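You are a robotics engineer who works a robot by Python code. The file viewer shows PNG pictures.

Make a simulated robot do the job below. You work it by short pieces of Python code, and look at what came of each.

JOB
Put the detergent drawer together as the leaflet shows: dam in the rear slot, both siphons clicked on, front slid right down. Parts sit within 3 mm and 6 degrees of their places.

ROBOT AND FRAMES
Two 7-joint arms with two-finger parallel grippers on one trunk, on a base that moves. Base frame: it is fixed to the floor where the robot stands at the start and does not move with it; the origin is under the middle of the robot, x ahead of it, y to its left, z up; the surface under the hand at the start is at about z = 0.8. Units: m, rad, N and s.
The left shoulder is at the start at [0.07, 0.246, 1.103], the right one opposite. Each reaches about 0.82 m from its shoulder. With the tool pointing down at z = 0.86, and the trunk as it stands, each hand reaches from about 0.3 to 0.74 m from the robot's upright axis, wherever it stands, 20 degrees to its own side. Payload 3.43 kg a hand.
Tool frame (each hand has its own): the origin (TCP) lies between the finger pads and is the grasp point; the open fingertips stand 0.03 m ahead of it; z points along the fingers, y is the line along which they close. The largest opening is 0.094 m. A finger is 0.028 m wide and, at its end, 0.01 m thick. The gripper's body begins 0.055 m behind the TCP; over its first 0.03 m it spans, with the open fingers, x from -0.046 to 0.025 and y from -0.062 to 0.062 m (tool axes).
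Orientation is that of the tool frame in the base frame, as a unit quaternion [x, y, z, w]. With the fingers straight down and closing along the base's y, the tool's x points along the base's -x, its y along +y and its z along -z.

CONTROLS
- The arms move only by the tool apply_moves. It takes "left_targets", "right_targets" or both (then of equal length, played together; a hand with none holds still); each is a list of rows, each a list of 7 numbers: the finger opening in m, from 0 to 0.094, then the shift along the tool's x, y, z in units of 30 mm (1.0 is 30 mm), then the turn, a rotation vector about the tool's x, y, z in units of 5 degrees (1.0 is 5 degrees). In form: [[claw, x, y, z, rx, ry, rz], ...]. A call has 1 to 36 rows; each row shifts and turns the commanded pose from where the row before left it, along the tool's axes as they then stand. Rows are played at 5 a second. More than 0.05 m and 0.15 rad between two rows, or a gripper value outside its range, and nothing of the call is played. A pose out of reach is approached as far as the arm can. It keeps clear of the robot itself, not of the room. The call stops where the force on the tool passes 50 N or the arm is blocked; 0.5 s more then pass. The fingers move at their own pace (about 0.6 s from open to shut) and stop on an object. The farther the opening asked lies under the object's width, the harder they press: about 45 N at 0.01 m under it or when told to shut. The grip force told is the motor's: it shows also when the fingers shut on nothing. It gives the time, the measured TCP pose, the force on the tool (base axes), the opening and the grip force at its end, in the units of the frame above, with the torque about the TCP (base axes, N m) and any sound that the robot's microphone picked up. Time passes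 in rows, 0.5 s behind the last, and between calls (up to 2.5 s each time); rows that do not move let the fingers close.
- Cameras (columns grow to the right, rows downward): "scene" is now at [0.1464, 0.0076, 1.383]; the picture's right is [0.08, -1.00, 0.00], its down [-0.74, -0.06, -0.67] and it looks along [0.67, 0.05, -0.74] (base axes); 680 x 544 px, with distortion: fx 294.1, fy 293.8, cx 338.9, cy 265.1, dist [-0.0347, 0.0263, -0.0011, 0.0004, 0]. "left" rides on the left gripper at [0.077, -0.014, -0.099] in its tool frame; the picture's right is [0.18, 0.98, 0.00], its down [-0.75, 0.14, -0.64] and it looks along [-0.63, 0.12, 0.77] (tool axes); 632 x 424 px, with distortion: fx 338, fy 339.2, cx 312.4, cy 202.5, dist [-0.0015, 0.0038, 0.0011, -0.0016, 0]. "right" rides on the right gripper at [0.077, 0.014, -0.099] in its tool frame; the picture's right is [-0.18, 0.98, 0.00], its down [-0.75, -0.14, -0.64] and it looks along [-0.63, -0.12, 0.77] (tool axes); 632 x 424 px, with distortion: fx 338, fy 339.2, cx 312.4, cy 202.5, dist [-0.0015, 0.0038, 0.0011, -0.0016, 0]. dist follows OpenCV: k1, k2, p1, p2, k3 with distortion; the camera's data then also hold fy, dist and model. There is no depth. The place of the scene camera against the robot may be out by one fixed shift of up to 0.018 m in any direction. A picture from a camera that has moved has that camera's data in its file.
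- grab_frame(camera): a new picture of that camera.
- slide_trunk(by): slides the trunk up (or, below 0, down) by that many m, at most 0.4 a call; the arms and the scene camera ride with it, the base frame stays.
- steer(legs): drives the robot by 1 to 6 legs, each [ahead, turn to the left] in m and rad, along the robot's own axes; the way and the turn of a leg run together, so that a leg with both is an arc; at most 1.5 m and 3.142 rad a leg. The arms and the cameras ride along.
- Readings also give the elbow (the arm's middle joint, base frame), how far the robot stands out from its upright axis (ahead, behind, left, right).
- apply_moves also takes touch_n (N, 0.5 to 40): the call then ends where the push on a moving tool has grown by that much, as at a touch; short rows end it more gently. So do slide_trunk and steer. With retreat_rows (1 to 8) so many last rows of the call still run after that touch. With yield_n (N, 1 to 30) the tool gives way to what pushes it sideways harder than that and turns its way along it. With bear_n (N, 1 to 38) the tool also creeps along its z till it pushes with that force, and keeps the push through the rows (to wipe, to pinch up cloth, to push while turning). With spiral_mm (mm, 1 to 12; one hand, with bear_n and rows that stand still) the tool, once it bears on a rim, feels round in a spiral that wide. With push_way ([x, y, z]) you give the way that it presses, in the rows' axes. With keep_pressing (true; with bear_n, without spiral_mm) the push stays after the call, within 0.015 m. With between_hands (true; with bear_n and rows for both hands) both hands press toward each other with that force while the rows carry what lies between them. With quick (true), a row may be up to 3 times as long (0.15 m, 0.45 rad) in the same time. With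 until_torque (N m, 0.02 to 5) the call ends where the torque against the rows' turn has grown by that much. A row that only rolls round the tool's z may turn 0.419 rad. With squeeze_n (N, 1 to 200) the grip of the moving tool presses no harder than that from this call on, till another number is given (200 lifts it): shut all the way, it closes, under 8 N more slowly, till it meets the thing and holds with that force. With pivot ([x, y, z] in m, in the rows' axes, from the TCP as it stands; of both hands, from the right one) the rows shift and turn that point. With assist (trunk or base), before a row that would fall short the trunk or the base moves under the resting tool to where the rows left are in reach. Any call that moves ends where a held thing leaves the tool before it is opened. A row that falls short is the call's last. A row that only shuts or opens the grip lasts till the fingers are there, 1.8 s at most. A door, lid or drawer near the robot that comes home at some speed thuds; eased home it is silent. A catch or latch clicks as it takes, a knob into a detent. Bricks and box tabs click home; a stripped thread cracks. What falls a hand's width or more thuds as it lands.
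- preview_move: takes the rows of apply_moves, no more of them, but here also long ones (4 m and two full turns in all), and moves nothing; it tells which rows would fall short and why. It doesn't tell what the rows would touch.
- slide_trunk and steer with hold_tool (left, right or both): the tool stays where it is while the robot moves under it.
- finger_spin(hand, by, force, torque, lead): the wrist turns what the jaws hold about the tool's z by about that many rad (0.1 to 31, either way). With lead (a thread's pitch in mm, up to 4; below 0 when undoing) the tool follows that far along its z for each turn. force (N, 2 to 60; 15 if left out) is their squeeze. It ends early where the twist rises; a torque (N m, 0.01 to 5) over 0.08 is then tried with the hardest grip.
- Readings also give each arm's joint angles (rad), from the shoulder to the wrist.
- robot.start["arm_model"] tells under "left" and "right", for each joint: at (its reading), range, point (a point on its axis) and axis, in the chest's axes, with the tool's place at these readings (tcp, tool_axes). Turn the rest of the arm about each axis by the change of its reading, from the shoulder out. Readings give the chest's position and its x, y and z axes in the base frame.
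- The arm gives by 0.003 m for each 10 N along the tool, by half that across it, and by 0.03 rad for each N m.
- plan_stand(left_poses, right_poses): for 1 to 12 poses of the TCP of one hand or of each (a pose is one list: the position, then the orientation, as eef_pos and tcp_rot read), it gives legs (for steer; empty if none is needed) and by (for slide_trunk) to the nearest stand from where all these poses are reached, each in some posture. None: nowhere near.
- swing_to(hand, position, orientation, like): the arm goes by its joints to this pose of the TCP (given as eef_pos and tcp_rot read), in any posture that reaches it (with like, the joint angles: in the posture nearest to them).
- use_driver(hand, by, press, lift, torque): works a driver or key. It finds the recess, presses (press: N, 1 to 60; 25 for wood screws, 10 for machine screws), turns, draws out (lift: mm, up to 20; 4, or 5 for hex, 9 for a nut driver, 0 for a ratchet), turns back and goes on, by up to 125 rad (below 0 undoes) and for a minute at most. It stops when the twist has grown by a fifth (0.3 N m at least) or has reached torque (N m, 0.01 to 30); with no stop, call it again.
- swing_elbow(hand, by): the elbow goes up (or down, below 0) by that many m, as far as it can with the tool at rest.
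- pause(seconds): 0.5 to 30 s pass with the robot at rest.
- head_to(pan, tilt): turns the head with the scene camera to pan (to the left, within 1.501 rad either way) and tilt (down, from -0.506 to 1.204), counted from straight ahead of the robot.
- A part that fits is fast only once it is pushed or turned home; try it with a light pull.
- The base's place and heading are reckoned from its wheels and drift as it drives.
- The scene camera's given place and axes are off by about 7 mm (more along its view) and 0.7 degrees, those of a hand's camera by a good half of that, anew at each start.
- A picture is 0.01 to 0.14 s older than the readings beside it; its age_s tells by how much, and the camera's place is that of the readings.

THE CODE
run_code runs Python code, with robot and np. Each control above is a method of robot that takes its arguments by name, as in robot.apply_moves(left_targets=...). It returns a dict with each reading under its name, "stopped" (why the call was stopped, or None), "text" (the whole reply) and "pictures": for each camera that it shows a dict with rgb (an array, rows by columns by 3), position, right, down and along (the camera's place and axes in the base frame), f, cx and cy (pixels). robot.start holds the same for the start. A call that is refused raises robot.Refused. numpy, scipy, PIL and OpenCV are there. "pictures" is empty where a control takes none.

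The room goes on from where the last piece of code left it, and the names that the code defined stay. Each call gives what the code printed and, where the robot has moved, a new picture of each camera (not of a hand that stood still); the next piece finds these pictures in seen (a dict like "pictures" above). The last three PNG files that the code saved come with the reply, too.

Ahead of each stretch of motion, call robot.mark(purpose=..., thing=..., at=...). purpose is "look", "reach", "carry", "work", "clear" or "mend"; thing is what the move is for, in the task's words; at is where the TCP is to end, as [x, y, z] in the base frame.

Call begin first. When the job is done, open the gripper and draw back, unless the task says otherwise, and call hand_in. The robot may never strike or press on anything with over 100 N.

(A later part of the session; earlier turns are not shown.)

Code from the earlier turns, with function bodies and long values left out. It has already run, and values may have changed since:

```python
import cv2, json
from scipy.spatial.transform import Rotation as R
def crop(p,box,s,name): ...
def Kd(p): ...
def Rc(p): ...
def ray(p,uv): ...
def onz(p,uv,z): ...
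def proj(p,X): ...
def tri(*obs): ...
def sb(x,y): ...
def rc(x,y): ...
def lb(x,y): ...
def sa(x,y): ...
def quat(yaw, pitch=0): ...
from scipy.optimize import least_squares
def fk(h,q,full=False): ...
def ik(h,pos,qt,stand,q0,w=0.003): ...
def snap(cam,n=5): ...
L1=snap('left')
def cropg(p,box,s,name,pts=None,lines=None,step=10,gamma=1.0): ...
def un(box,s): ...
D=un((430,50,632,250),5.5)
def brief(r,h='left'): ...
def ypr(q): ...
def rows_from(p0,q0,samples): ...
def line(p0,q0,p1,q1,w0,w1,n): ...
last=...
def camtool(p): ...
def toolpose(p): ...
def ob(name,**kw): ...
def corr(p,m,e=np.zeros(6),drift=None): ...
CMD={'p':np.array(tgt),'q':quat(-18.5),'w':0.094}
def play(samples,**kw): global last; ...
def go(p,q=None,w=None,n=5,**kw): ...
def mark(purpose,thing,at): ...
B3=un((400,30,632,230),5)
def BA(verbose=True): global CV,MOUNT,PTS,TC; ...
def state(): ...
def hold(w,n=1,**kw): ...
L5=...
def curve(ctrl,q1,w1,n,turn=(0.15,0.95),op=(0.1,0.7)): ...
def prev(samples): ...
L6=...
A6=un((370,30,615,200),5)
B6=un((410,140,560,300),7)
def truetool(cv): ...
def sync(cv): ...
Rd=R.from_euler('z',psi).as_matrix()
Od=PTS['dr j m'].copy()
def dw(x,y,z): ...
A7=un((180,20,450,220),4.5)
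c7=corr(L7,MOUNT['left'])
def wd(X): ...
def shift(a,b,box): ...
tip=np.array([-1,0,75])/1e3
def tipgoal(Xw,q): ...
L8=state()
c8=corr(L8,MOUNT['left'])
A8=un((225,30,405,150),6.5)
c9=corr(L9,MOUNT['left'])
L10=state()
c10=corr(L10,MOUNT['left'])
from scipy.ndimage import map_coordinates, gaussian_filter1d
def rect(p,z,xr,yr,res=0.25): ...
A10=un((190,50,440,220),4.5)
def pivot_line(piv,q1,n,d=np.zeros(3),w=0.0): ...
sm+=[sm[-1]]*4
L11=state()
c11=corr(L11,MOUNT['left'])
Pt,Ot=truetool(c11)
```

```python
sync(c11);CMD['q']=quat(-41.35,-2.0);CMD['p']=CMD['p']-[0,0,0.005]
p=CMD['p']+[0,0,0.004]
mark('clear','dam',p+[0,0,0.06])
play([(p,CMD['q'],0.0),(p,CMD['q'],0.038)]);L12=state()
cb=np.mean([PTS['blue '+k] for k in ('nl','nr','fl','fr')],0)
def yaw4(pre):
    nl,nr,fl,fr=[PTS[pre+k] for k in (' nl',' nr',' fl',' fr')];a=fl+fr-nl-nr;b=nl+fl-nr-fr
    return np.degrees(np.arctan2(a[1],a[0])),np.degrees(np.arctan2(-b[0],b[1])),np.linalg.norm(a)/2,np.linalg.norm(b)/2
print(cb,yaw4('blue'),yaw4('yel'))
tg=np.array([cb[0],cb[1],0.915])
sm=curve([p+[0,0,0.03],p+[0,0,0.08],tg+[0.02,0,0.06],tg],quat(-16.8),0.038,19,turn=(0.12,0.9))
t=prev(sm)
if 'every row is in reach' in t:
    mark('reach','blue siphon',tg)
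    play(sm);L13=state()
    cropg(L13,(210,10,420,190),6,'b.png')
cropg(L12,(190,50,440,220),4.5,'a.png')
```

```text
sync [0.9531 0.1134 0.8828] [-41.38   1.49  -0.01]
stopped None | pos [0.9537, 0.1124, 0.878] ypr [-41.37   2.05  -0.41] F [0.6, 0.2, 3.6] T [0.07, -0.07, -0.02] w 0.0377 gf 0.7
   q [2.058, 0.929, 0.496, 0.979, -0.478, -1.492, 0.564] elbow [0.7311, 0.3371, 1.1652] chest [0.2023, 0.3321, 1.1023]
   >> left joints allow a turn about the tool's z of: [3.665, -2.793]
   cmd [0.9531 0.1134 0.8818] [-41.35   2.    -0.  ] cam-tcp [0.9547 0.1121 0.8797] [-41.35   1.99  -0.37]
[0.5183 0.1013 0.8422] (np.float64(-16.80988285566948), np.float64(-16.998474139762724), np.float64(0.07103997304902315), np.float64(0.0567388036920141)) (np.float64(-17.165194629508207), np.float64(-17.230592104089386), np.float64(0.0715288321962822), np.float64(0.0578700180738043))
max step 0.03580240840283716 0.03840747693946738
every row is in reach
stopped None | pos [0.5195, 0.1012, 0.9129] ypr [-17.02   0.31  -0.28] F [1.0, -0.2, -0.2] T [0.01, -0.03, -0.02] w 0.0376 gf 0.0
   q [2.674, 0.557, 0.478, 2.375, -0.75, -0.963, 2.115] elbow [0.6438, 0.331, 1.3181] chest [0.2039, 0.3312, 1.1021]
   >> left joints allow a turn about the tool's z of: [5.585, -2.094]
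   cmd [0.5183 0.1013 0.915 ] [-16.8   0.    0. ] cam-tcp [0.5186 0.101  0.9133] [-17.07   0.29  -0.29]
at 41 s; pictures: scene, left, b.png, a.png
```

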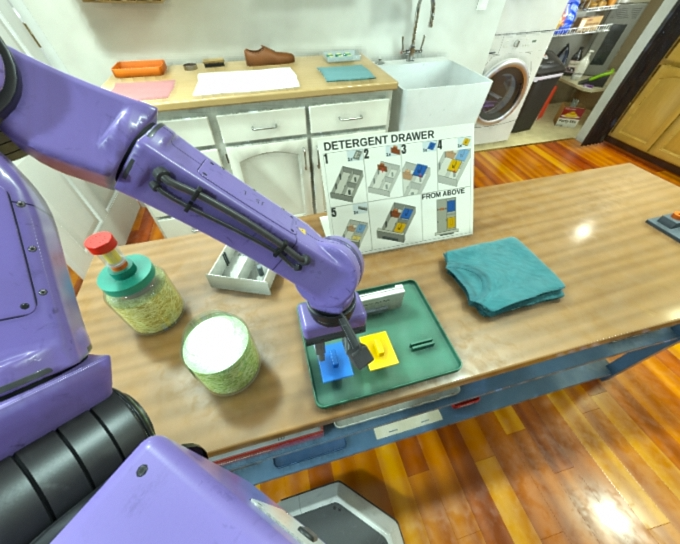

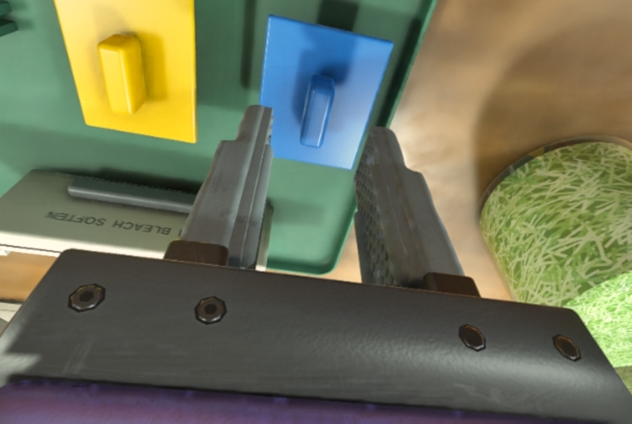

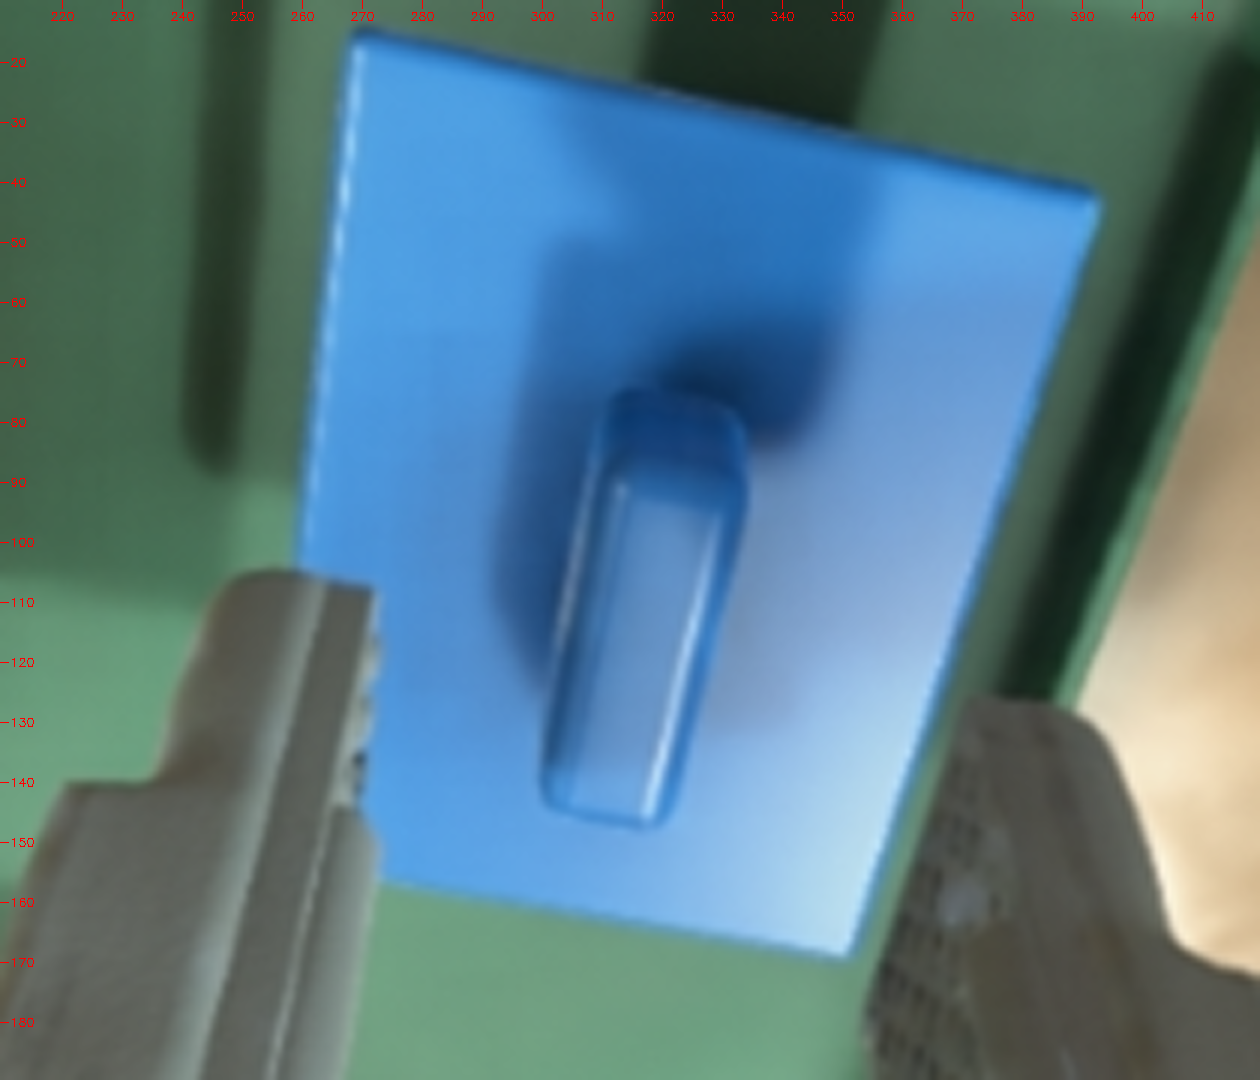

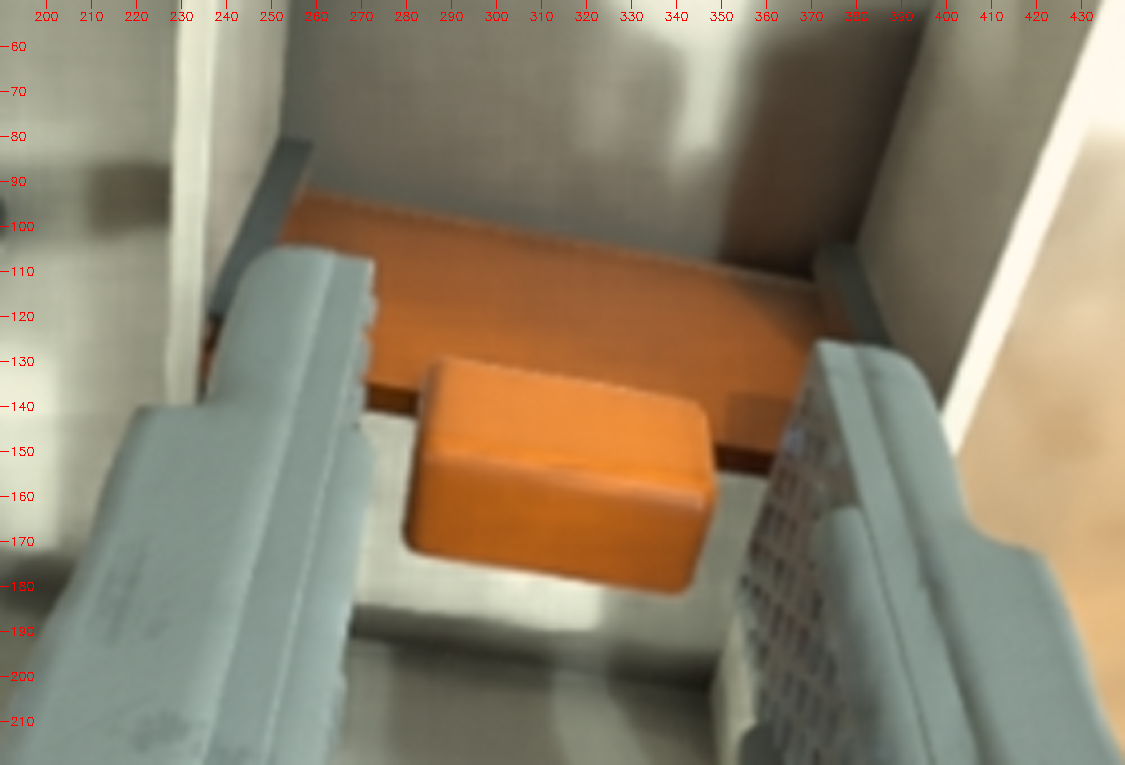

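```python
B13=un((210,10,420,190),6)
c13=corr(L13,MOUNT['left'])
Rb_=R.from_euler('z',-17,degrees=True).as_matrix()
def wb(X): return (X-cb)@Rb_*1e3
for z in (0.8422,0.840):
  for k,uv in {'nr':B13(350,38),'nl':B13(1106,203),'fl':B13(852,961),'fr edge':B13(385,879),'r edge':B13(297,560)}.items(): print(k,wb(onz(c13,uv,z)))
print('tab base near',wb(onz(c13,B13(670,388),0.8422)))
for z in (0.856,0.86): print('tab top',wb(onz(c13,B13(672,480),z)),wb(onz(c13,B13(605,822),z)),wb(onz(c13,B13(542,770),z-.002)),wb(onz(c13,B13(678,795),z-.002)))
arc=[B3(1030,460),B3(985,447),B3(940,458),B3(900,485),B3(875,520),B3(878,555)]
for z in (0.801,0.803,0.806):
    X=np.array([wb(onz(CV['L3'],uv,z)) for uv in arc])[:,:2]
    s=least_squares(lambda c:np.linalg.norm(X-c[:2],axis=1)-c[2],[0,0,9]);print('tube',z,s.x,s.fun)
cropg(L13,(0,150,290,290),4,'a.png',gamma=0.8);cropg(L5,(420,80,632,260),5,'b.png',gamma=0.6)
```

```text
nr [-35.6796 -28.726    0.0072]
nl [-35.4728  29.1173   0.0072]
fl [35.7148 28.2011  0.0072]
fr edge [ 35.1543 -17.9994   0.0072]
r edge [  4.8797 -29.0491   0.0072]
nr [-35.2026 -28.9107  -2.1928]
nl [-34.9931  29.7026  -2.1928]
fl [37.1422 28.7742 -2.1928]
fr edge [ 36.5742 -18.0414  -2.1928]
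r edge [  5.8966 -29.2381  -2.1928]
tab base near [-15.4316  -0.7248   0.0072]
tab top [-13.3507  -0.3447  13.8072] [16.9505  0.1113 13.8072] [14.1662 -5.8909 11.8072] [14.3054  5.9808 11.8072]
tab top [-14.8866  -0.7278  17.8072] [14.6143 -0.2838 17.8072] [11.9331 -6.1244 15.8072] [12.0687  5.4379 15.8072]
tube 0.801 [1.2068 3.9488 9.7865] [ 0.1954 -0.2902 -0.017   0.1243  0.1689 -0.1814]
tube 0.803 [0.4795 1.9397 9.6925] [ 0.1935 -0.2874 -0.0168  0.1231  0.1673 -0.1797]
tube 0.806 [-0.6115 -1.0739  9.5514] [ 0.1907 -0.2832 -0.0166  0.1213  0.1648 -0.1771]
at 41 s; pictures: a.png, b.png
```

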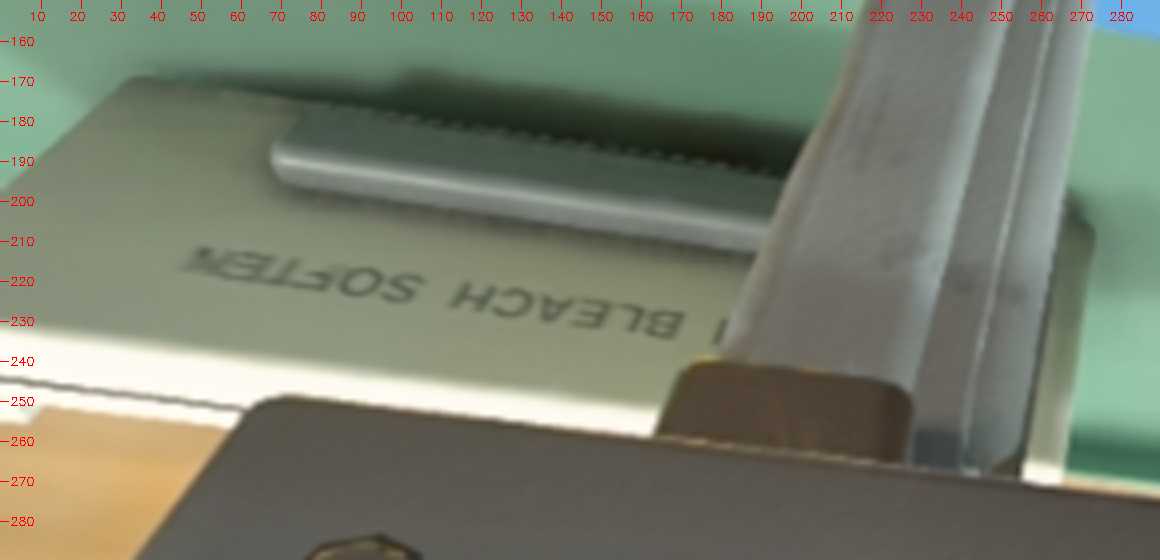

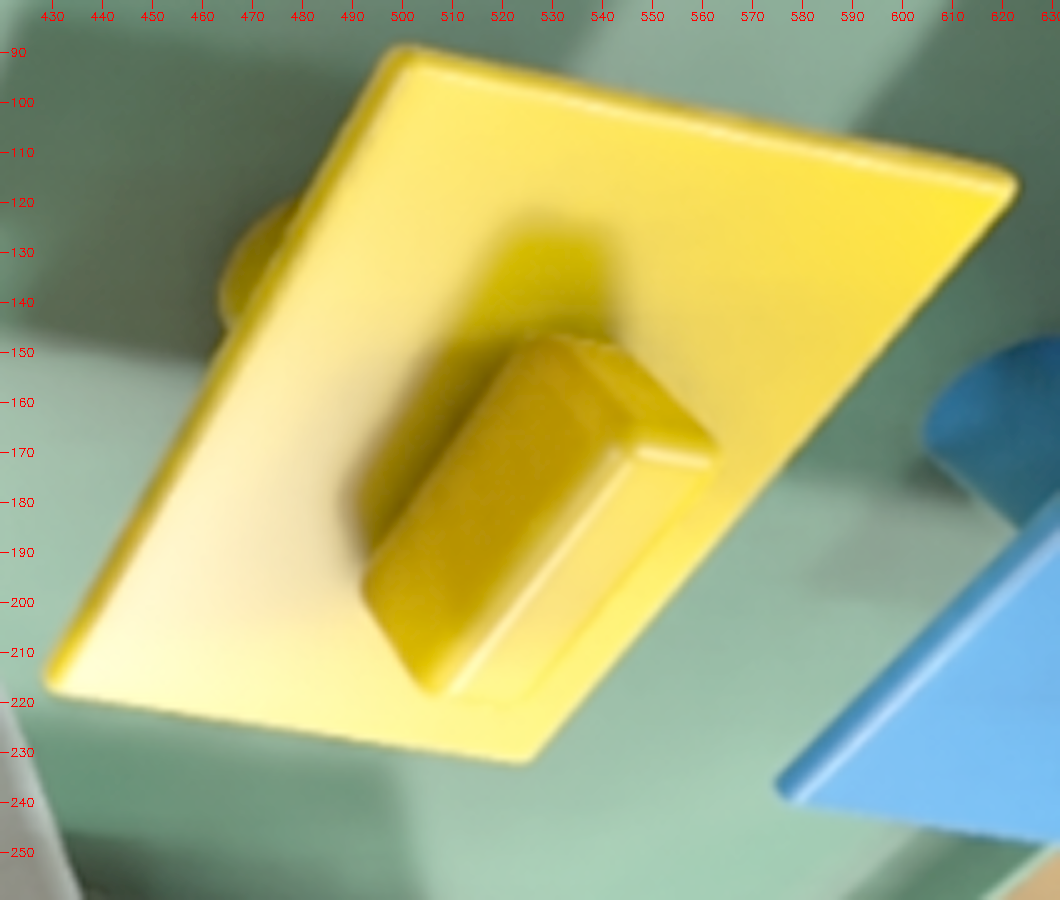

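```python
g=np.array([0.5180,0.1015,0.8762])
mark('reach','blue siphon',g)
go(g,quat(-17.2),0.024,4,touch_n=5);L14=state()
c14=corr(L14,MOUNT['left']);Pt,Ot=truetool(c14);print(wb(Pt))
if last['stopped'] is None and abs(wb(Pt)[1])<1.8:
    hold(0.0,1,squeeze_n=40);L15=state()
    cropg(L15,(220,20,420,220),5.5,'b.png')
cropg(L14,(220,20,420,220),5.5,'a.png')
```

```text
stopped None | pos [0.5189, 0.1008, 0.8741] ypr [-17.49   0.44  -0.18] F [0.4, 0.1, -0.1] T [0.02, 0.0, 0.01] w 0.0237 gf 0.0
   q [2.564, 0.499, 0.45, 2.365, -0.894, -0.84, 2.149] elbow [0.6413, 0.3038, 1.307] chest [0.2038, 0.3308, 1.1023]
   >> left joints allow a turn about the tool's z of: [5.585, -2.269]
   cmd [0.518  0.1015 0.8762] [-17.2   0.    0. ] cam-tcp [0.518  0.1014 0.8744] [-17.31   0.45  -0.27]
[-0.367  -0.0213 32.2355]
stopped None | pos [0.5193, 0.1013, 0.874] ypr [-17.49   0.44  -0.18] F [-0.1, 0.5, -0.6] T [0.0, -0.01, 0.02] w 0.0111 gf 24.4
   q [2.564, 0.499, 0.449, 2.365, -0.894, -0.84, 2.147] elbow [0.6413, 0.3038, 1.307] chest [0.2039, 0.331, 1.1023]
   >> left_mean force: [0.34, -0.01, 0.23]
   >> left joints allow a turn about the tool's z of: [5.585, -2.269]
   cmd [0.518  0.1015 0.8762] [-17.2   0.    0. ] cam-tcp [0.5184 0.1018 0.8743] [-17.34   0.44  -0.26]
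at 44 s; pictures: scene, left, b.png, a.png
```

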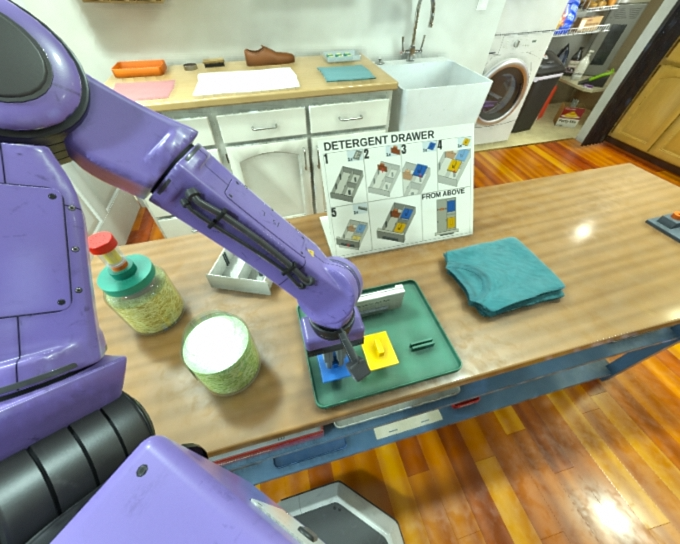

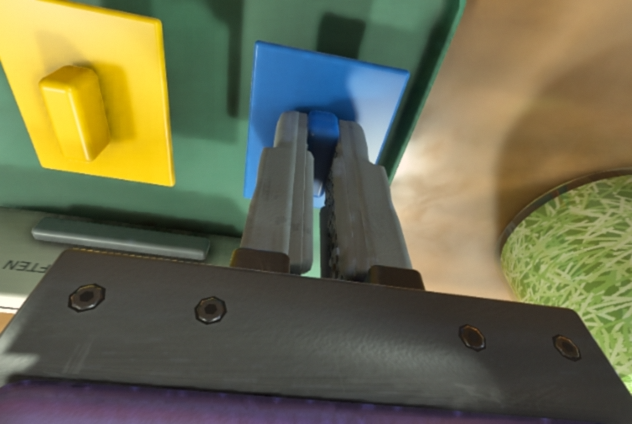

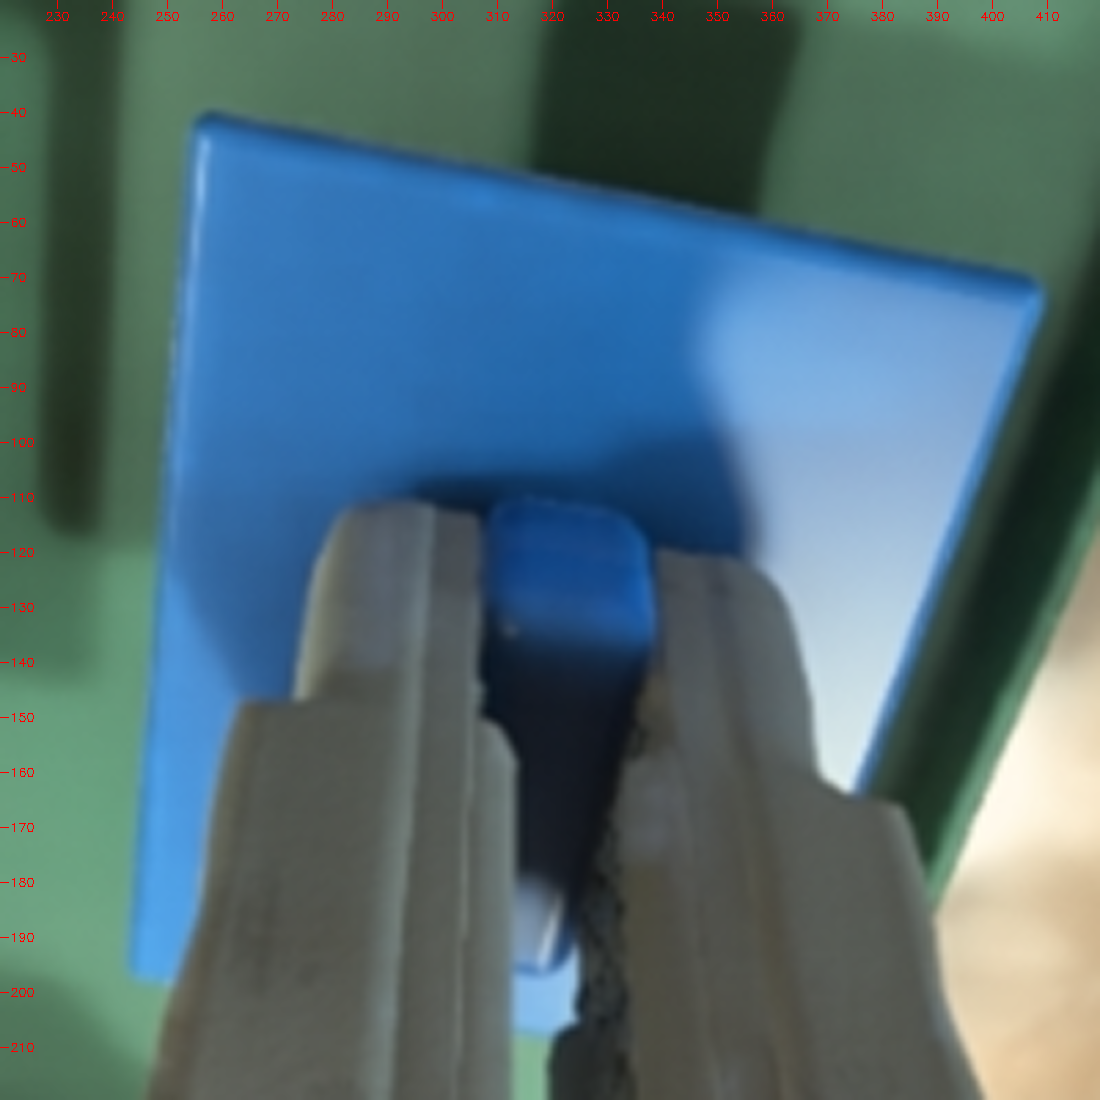

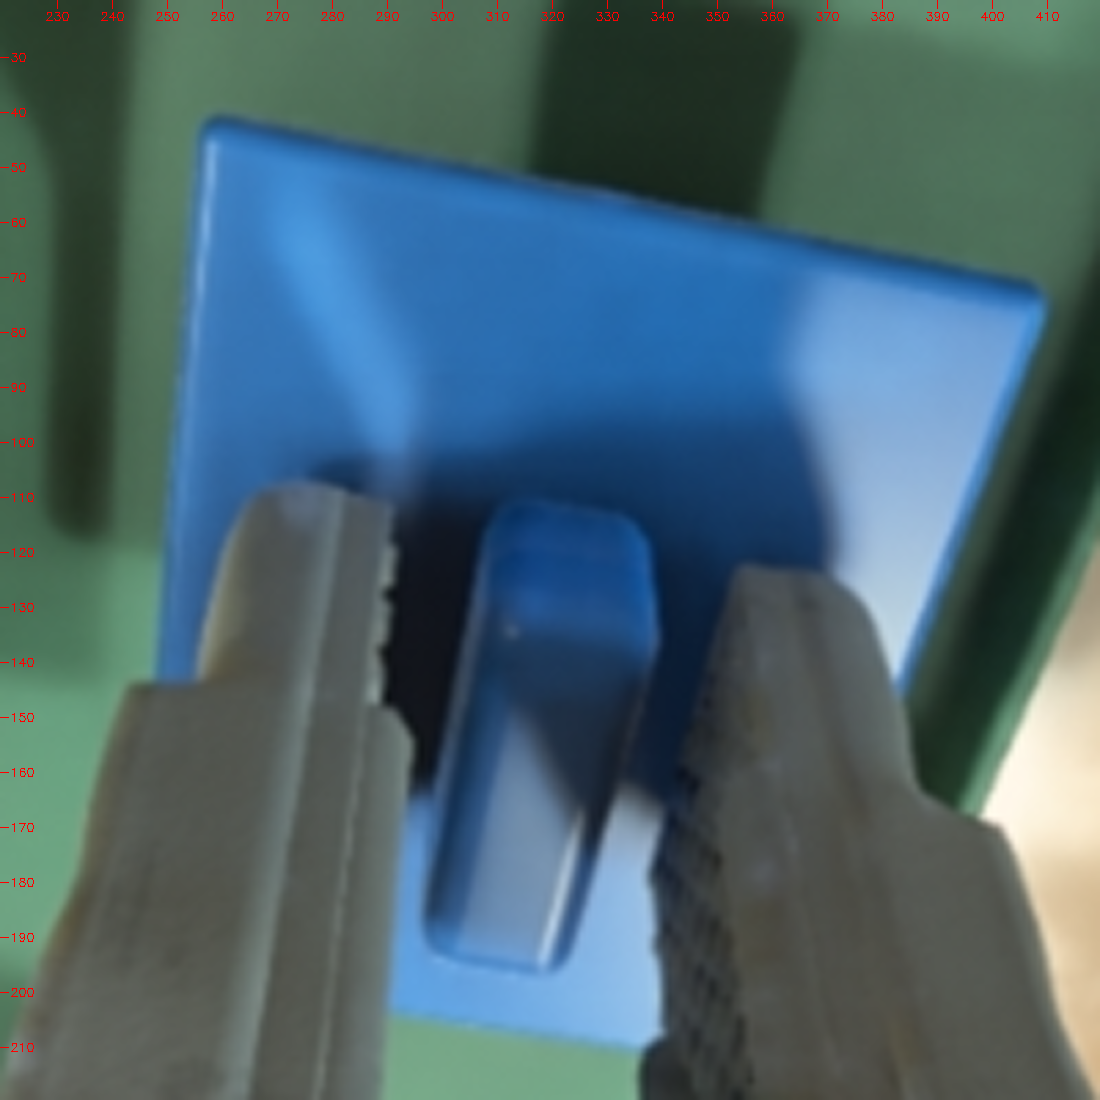

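```python
tg=dw(35,-72,118)
sm=curve([g+[0,0,0.05],g+[0,0,0.10],tg],quat(-41.35),0.0,16)
t=prev(sm)
mark('carry','blue siphon',dw(167.3,-39,75))
play(sm);L16=state()
cropg(L16,(220,20,420,220),5.5,'a.png');cropg(L16,(390,110,560,270),7,'b.png')
```

```text
max step 0.029400725219023705 0.043464306991914545
every row is in reach
stopped None | pos [0.797, 0.1167, 0.9583] ypr [-41.73   0.31  -0.48] F [0.1, -0.2, 0.6] T [-0.02, 0.03, 0.0] w 0.0108 gf 39.4
   q [2.756, 1.093, 0.25, 1.784, -0.688, -1.574, 1.129] elbow [0.7132, 0.4349, 1.2204] chest [0.2026, 0.3312, 1.1016]
   >> left joints allow a turn about the tool's z of: [4.363, -3.142]
   cmd [0.7946 0.1163 0.9652] [-41.35   0.     0.  ] cam-tcp [0.7956 0.1175 0.959 ] [-41.61   0.37  -0.52]
at 48 s; pictures: scene, left, a.png, b.png
```

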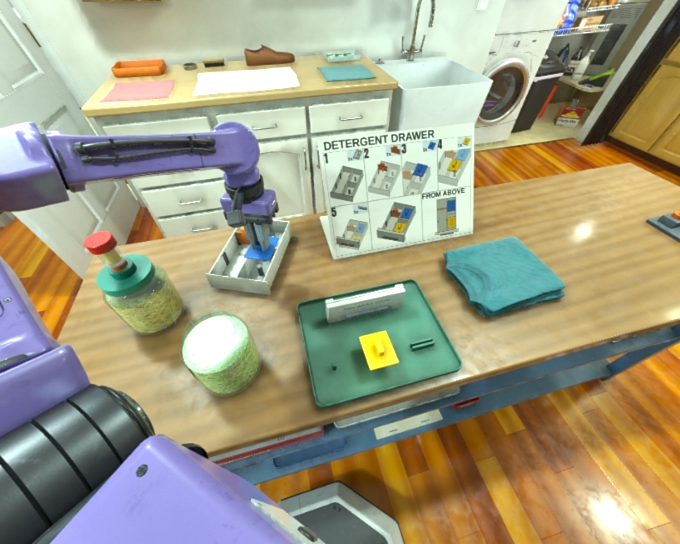

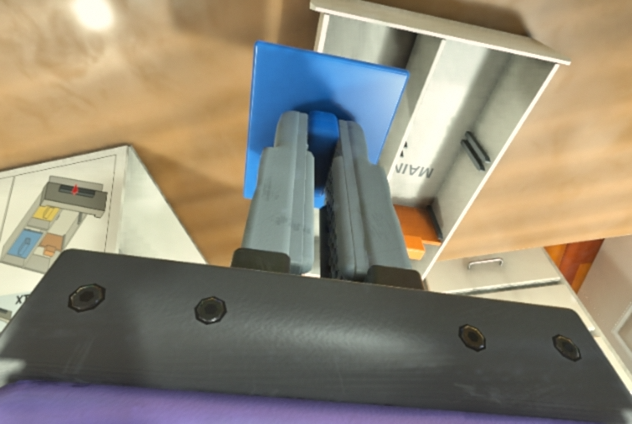

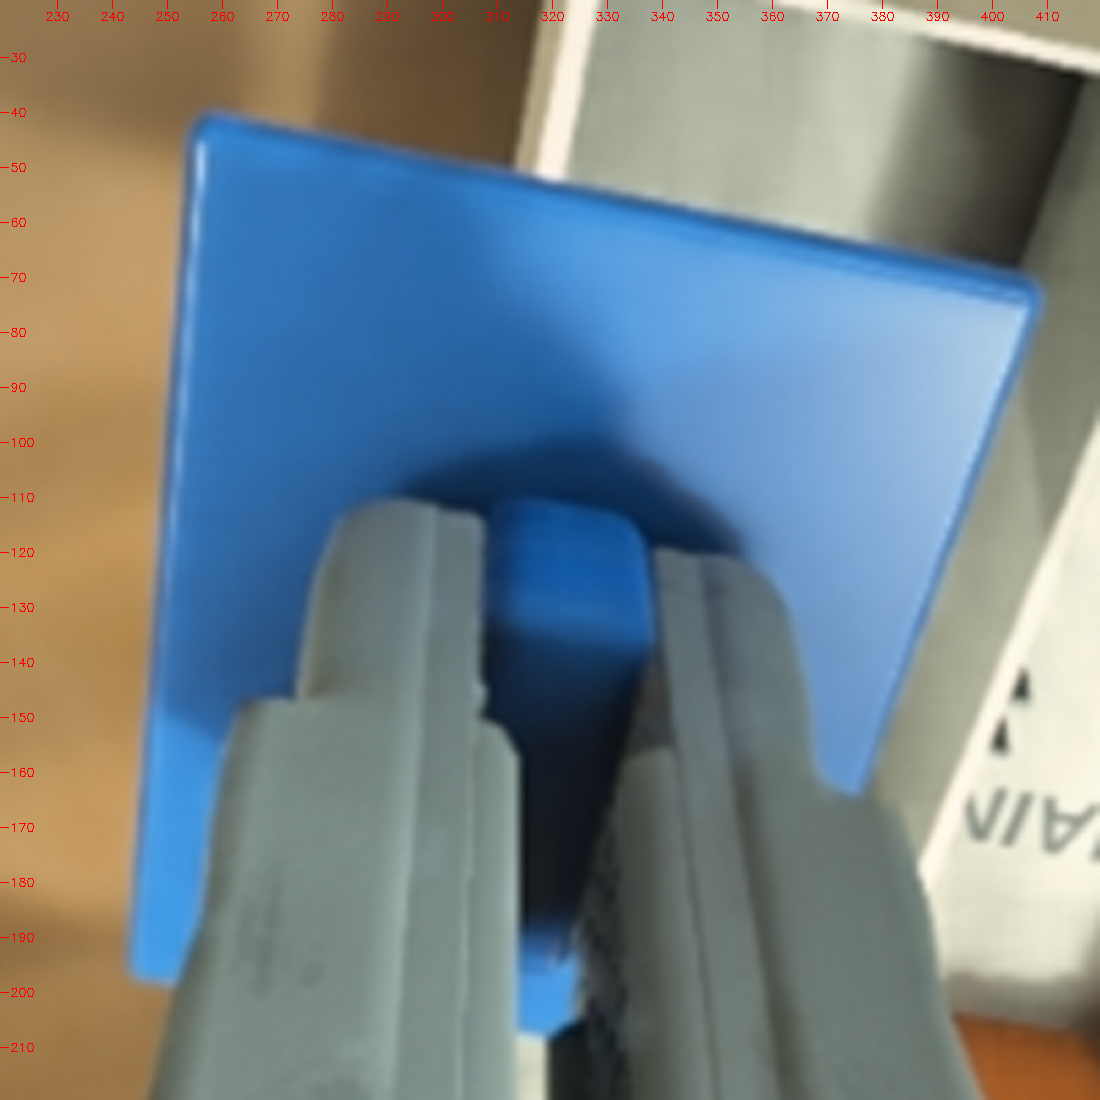

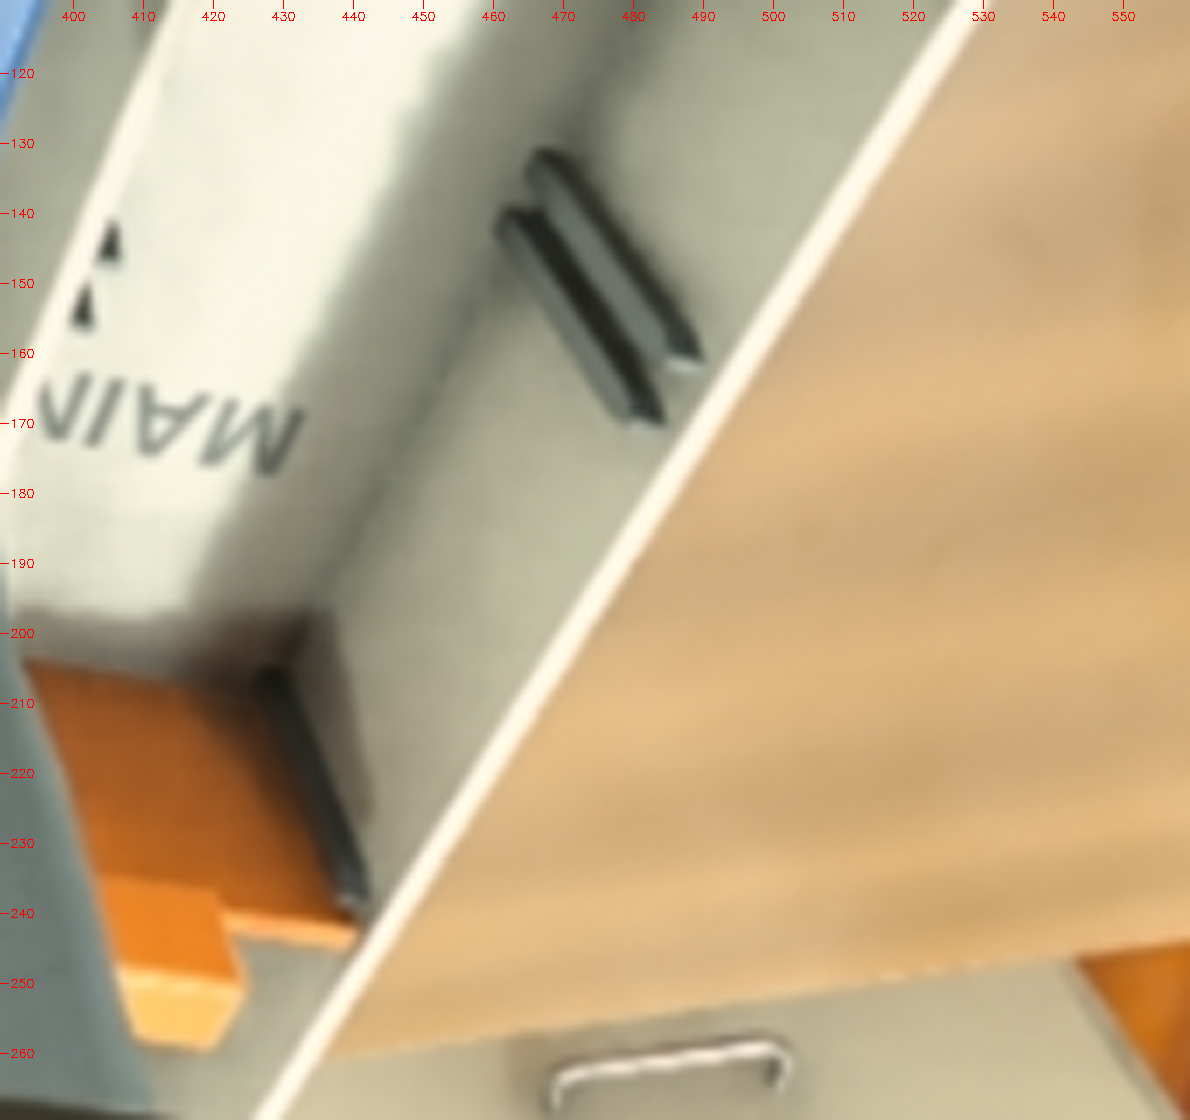

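```python
c16=corr(L16,MOUNT['left']);B16=un((390,110,560,270),7);A16=un((220,20,420,220),5.5)
print('rib bottom',wd(onz(c16,B16(272,667),Od[2]-.045)),'dam bottom',wd(onz(c16,B16(25,659),Od[2]-.045)),wd(onz(c16,B16(170,679),Od[2]-.045)))
print('rib tip',wd(onz(c16,B16(352,903),Od[2])),'shoulder',wd(onz(c16,B16(345,937),Od[2])))
def polymask(polys,grow=4):
    m=np.zeros((424,632),np.uint8)
    for pl in polys: cv2.fillPoly(m,[np.array(pl,np.int32)],1)
    return cv2.dilate(m,np.ones((2*grow+1,2*grow+1),np.uint8))>0
BODY=[(0,340),(62,248),(575,305),(632,395),(632,424),(0,424)]
M_DAM=polymask([BODY,[(250,90),(377,112),(392,152),(403,168),(432,268),(455,292),(195,265),(212,243),(238,145),(236,130)]])
M_SIP=polymask([BODY,[(255,39),(410,69),(378,162),(388,167),(408,266),(425,290),(228,268),(240,247),(243,198)]])
M_OPEN=polymask([BODY,[(0,250),(45,215),(125,123),(175,90),(199,93),(200,160),(160,260),(0,340)],[(436,137),(458,140),(540,285),(603,330),(445,295),(411,188)]])
DIM=dict(yr=-68.,yl=71.3,xc=112.5,xr=224.,t=2.6)
def dlines(D):
    return [((0,D['yr']+3),(0,-4)),((0,4),(0,D['yl']-3)),((D['xc'],D['yr']+4),(D['xc'],-4)),((D['xr'],D['yr']+4),(D['xr'],-4)),((D['xr'],4),(D['xr'],D['yl']-4)),((4,D['yr']),(D['xr']-4,D['yr'])),((4,0),(D['xr']-4,0)),((4,D['yl']),(D['xr']-4,D['yl']))]
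def dpose(e):
    # e: shift mm (3), rotation mrad (3) of the drawer about (112,0,0), in drawer axes
    Re=cv2.Rodrigues(np.array(e[3:],float)/1e3)[0];c=np.array([112.,0,0])
    return Rd@Re,Od+Rd@(c-Re@c+e[:3])/1e3
def dW(e,X):
    M,t=dpose(e);return np.array(X,float)@M.T/1e3+t
def Wd(e,X):
    M,t=dpose(e);return (np.array(X)-t)@M*1e3
def rimpts(cv,e,mask,rng):
    g=cv['rgb'].astype(float)[:,:,0]*0.6+cv['rgb'].astype(float)[:,:,2]*0.4;out=[]
    for li,(a,b) in enumerate(dlines(DIM)):
        a=np.r_[a,0.];b=np.r_[b,0.];L=np.linalg.norm(b-a);d=(b-a)/L;n=np.array([-d[1],d[0],0])
        o=np.arange(-rng-4,rng+4.01,0.1)
        for s in np.arange(0,L,3.):
            X=a+d*s+o[:,None]*n;Xc=(dW(e,X)-cv['position'])@Rc(cv)
            if Xc[:,2].min()<0.03 or abs(Xc[:,:2]/Xc[:,2:]).max()>1.2: continue
            uv=proj(cv,dW(e,X))
            if uv.min()<1 or uv[:,0].max()>630 or uv[:,1].max()>422: continue
            pr=np.mean([map_coordinates(g,proj(cv,dW(e,X+d*k)).T[::-1],order=1) for k in (-1,0,1)],0)
            gr=gaussian_filter1d(pr,3,order=1)*10;h=int(round(DIM['t']/2/0.1))+1
            sc=np.minimum(np.roll(gr,h),-np.roll(gr,-h));sc[abs(o)>rng]=-9;i=np.argmax(sc)
            ii=np.round(uv[i-20:i+21]).astype(int)
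            if sc[i]<8 or mask[ii[:,1],ii[:,0]].any(): continue
            i1=i-h-6+np.argmax(gr[i-h-6:i-h+7]);i2=i+h-6+np.argmin(gr[i+h-6:i+h+7])
            out.append((li,proj(cv,dW(e,a+d*s+n*(o[i1]+o[i2])/2))[0]))
    return [(li,uv,ray(cv,uv)[1]) for li,uv in out]
def rimres(cv,e,pts,D):
    M,t=dpose(e);o=(cv['position']-t)@M*1e3;V=np.array([p[2] for p in pts])@M;X=o+V*(-o[2]/V[:,2:]);ln=dlines(D)
    return np.array([X[i,0]-ln[p[0]][0][0] if p[0]<5 else X[i,1]-ln[p[0]][0][1] for i,p in enumerate(pts)])
def fitd(cv,mask,e0,sig=(5,5,1.5,2,2,20),name=None,rngs=(5,2)):
    e=np.array(e0,float);e0=e.copy()
    for rng in rngs:
        pts=rimpts(cv,e,mask,rng)
        s=least_squares(lambda e:np.r_[rimres(cv,e,pts,DIM)/0.6,(e-e0)/sig],e,loss='soft_l1');e=s.x
    r_=rimres(cv,e,pts,DIM);print('fit',e,'n',np.bincount([p[0] for p in pts],minlength=8),'med',np.median(abs(r_)).round(3),'sd',np.sqrt(np.diag(np.linalg.inv(s.jac.T@s.jac))).round(2))
    if name: cropg(cv,(0,0,632,320),2,name,pts=[p[1] for p in pts],step=50)
    return e,pts
c6=corr(L6,MOUNT['left']);c1=corr(L1,MOUNT['left'])
DV={}
for k,cv,m,e0 in (('1',c1,M_OPEN,[0,0,0,0,0,0]),('6',c6,M_DAM,[0]*6),('7',c7,M_DAM,[-1.5,-4.5,0,0,0,0]),('8',c8,M_DAM,[-1.5,-5,0,0,0,0]),('9',c9,M_DAM,[-1.5,-5,0,0,0,0]),('16',c16,M_SIP,[0]*6)):
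    print(k,end=' ');DV[k]=(cv,)+fitd(cv,m,e0,name={'7':'a.png','9':'b.png','16':'c.png'}.get(k))
```

```text
rib bottom [150.9399  62.9246 -45.    ] dam bottom [156.1727  28.8924 -45.    ] [155.734   49.8902 -45.    ]
rib tip [151.3169  61.4861   0.    ] shoulder [157.1838  63.1844   0.    ]
1 fit [ 0.2111  0.8012 -1.7964 -0.2138  1.8077 -0.123 ] n [21 20  7  0  7 12  8 72] med 0.073 sd [0.31 0.33 0.46 1.67 1.43 1.13]
6 fit [-0.3424  0.3772  0.7473 -1.1842 -0.3054 -0.3909] n [21 22  4  0  0 14 14 72] med 0.047 sd [0.15 0.29 0.41 2.04 1.59 1.52]
7 fit [-2.4515 -4.5481  1.0249 -0.2024 -0.0982 -1.9821] n [ 0  0  0 18  0 27 13 17] med 0.049 sd [0.4  0.16 0.32 1.92 1.98 3.66]
8 fit [-2.0925 -5.3196  0.695  -0.0351 -0.0297 -0.3451] n [ 0  0  0 18  0 29 10 17] med 0.045 sd [0.4  0.15 0.3  1.91 1.97 3.48]
9 fit [-0.8083 -5.8803  1.409   0.1156  0.0479  1.9299] n [ 0  0  0 18  0 31 11 14] med 0.049 sd [0.42 0.14 0.23 1.84 1.95 3.3 ]
16 fit [-0.9715 -3.3903 -0.37   -0.1372  0.3257  1.0731] n [19 22  0  0  0  5 18 67] med 0.044 sd [0.12 0.27 0.43 1.92 1.77 1.49]
at 48 s; pictures: a.png, b.png, c.png
```

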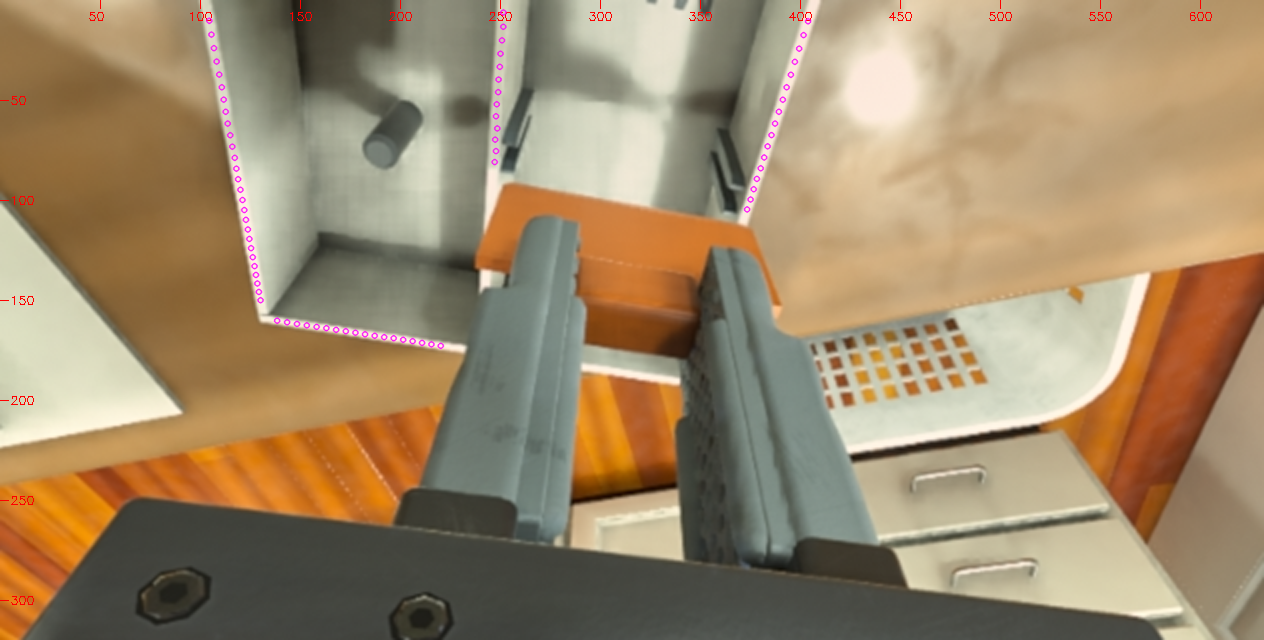

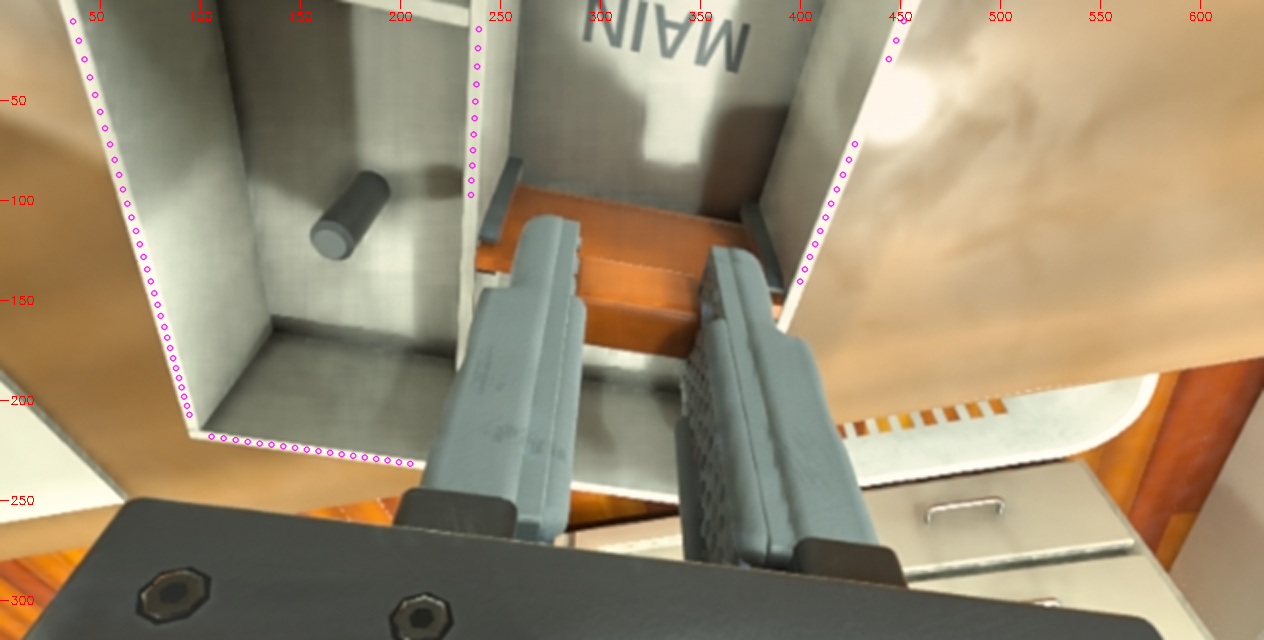

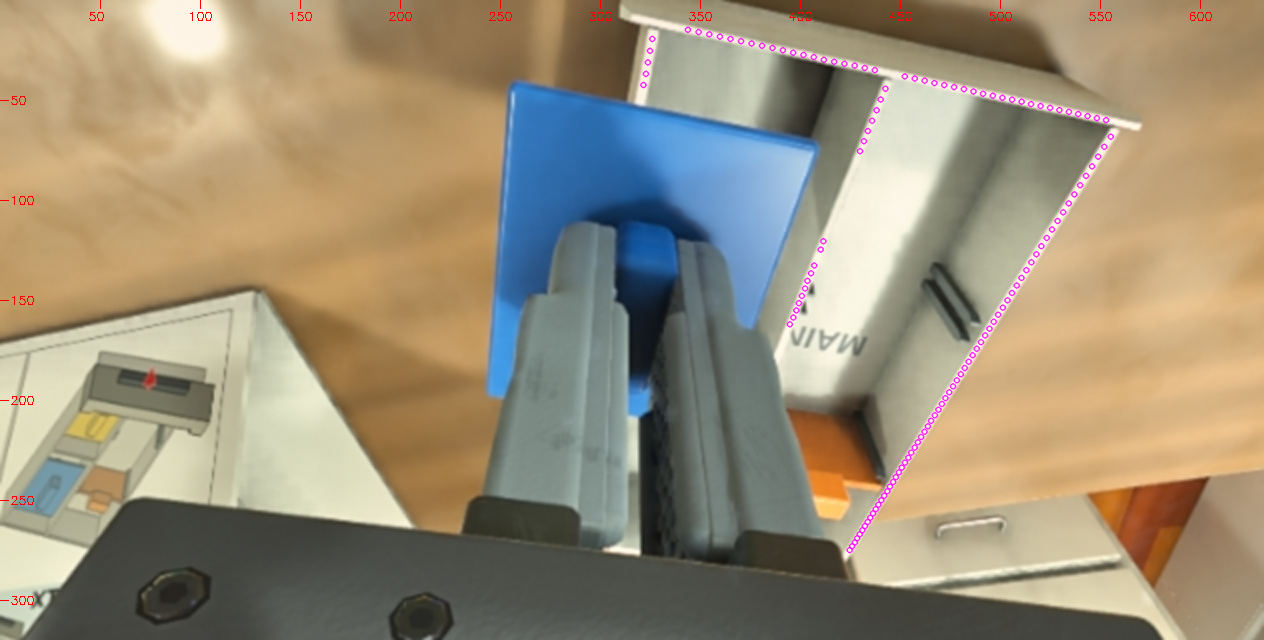

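```python
C10=un((80,70,240,240),6)
DV['10']=(c10,)+fitd(c10,M_DAM,[-1.5,-5.5,0.5,0,0,0])
def centroid_top(cv,uv,r=9):
    return uv
PO={'pr':{'7':A7(43,254),'10':C10(497,329)},'pf':{'1':D(329,497),'6':A6(262,537)},'prb':{'10':C10(626,158),'7':A7(104,173)},'pfb':{'6':A6(216,444),'1':D(273,426)},
 'ribLb':{'7':A7(816,200),'8':A8(920,286),'10':A10(836,240),'16':B16(272,667),'6':B6(408,513)},'ribLt':{'7':A7(848,334),'8':A8(972,493),'10':A10(899,441),'16':B16(352,903)},
 'M':{'10':un((280,0,390,50),10)(897,381),'8':un((280,0,390,50),10)(803,169),'16':B16(282,476),'6':B6(432,351)}}
keys=list(DV);pk=list(PO)
def fj(x):
    Dm=dict(yr=x[0],yl=x[1],xc=x[2],xr=x[3],t=2.6);X=x[4:4+3*len(pk)].reshape(-1,3);E=x[4+3*len(pk):].reshape(-1,6);res=[]
    for k,e in zip(keys,E):
        res+= [rimres(DV[k][0],e,DV[k][2],Dm)/0.3,(e-E.mean(0)*[1,1,1,0,0,1])/[2,4,1,1.5,1.5,2]]
        for j,n_ in enumerate(pk):
            if k in PO[n_]: res.append((proj(DV[k][0],dW(e,X[j]))[0]-PO[n_][k])/0.35)
    res.append((X[0,:2]-X[2,:2])/0.1);res.append((X[1,:2]-X[3,:2])/0.1);res.append([(X[0,2]-X[1,2])/.1,(X[2,2]-X[3,2])/.1,(X[2,2]-X[4,2])/.1,(X[6,2]-X[4,2])/.3,E[:,2].mean()/0.7])
    return np.concatenate(res)
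x0=np.r_[-68,71.3,112.5,224,168,-34,-14,57,-34,-14,168,-34,-45,57,-34,-45,152,67,-45,152,67,0,110,55,-45,np.concatenate([DV[k][1] for k in keys])]
s=least_squares(fj,x0,loss='soft_l1');x=s.x;print(s.cost,x[:4]);print(dict(zip(pk,x[4:4+3*len(pk)].reshape(-1,3).round(2).tolist())));print(x[4+3*len(pk):].reshape(-1,6).round(2))
DIM.update(yr=x[0],yl=x[1],xc=x[2],xr=x[3]);POST_R=x[4:7].copy();POST_F=x[7:10].copy()
# siphon in the hand
for z in (0.0322,0.0335):
  print(z,{k:(onz(TC,uv,z)*1e3).round(2).tolist() for k,uv in {'nr':A16(190,128),'nl':A16(1045,298),'fr':A16(128,980),'l edge':A16(864,780),'r edge':A16(150,700),'far':A16(545,1035),'near lo':A16(600,186),'near hi':A16(600,209),'tab near':A16(570,501)}.items()})
```

```text
fit [-2.5396 -6.1737  1.2338  0.3926  0.1805  2.3458] n [ 0  0  0 18  0 31 12 14] med 0.044 sd [0.42 0.14 0.23 1.87 1.95 3.25]
57.12649363562072 [-67.5574  70.7746 112.088  221.5483]
{'pr': [167.18, -33.7, -13.48], 'pf': [56.55, -33.96, -13.48], 'prb': [167.2, -33.67, -45.7], 'pfb': [56.56, -33.97, -45.7], 'ribLb': [151.88, 66.95, -45.7], 'ribLt': [153.82, 66.95, -2.73], 'M': [121.42, 54.29, -45.65]}
[[-0.94 -0.69  0.6   0.28  0.02 -1.55]
 [-0.75 -0.43  2.09 -0.25  0.36  0.33]
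 [-1.02 -4.42  2.34  0.11 -0.13 -1.03]
 [-0.63 -5.17  1.91  0.08  0.02  0.08]
 [ 0.74 -5.7   2.33  0.42  0.35  1.49]
 [-1.23 -3.99  1.16 -0.19  0.21  0.85]
 [-1.05 -6.01  2.12  0.75  0.06  2.13]]
0.0322 {'nr': [35.03, -28.96, 32.2], 'nl': [35.28, 28.32, 32.2], 'fr': [-36.18, -28.76, 32.2], 'l edge': [-3.91, 28.23, 32.2], 'r edge': [-7.43, -28.73, 32.2], 'far': [-35.49, 8.45, 32.2], 'near lo': [36.56, -2.64, 32.2], 'near hi': [35.17, -2.32, 32.2], 'tab near': [14.96, -0.02, 32.2]}
0.0335 {'nr': [34.64, -29.1, 33.5], 'nl': [34.89, 28.77, 33.5], 'fr': [-37.3, -28.9, 33.5], 'l edge': [-4.7, 28.68, 33.5], 'r edge': [-8.26, -28.87, 33.5], 'far': [-36.6, 8.7, 33.5], 'near lo': [36.19, -2.51, 33.5], 'near hi': [34.78, -2.19, 33.5], 'tab near': [14.37, 0.13, 33.5]}
at 48 s; pictures: none, as the robot has not moved
```

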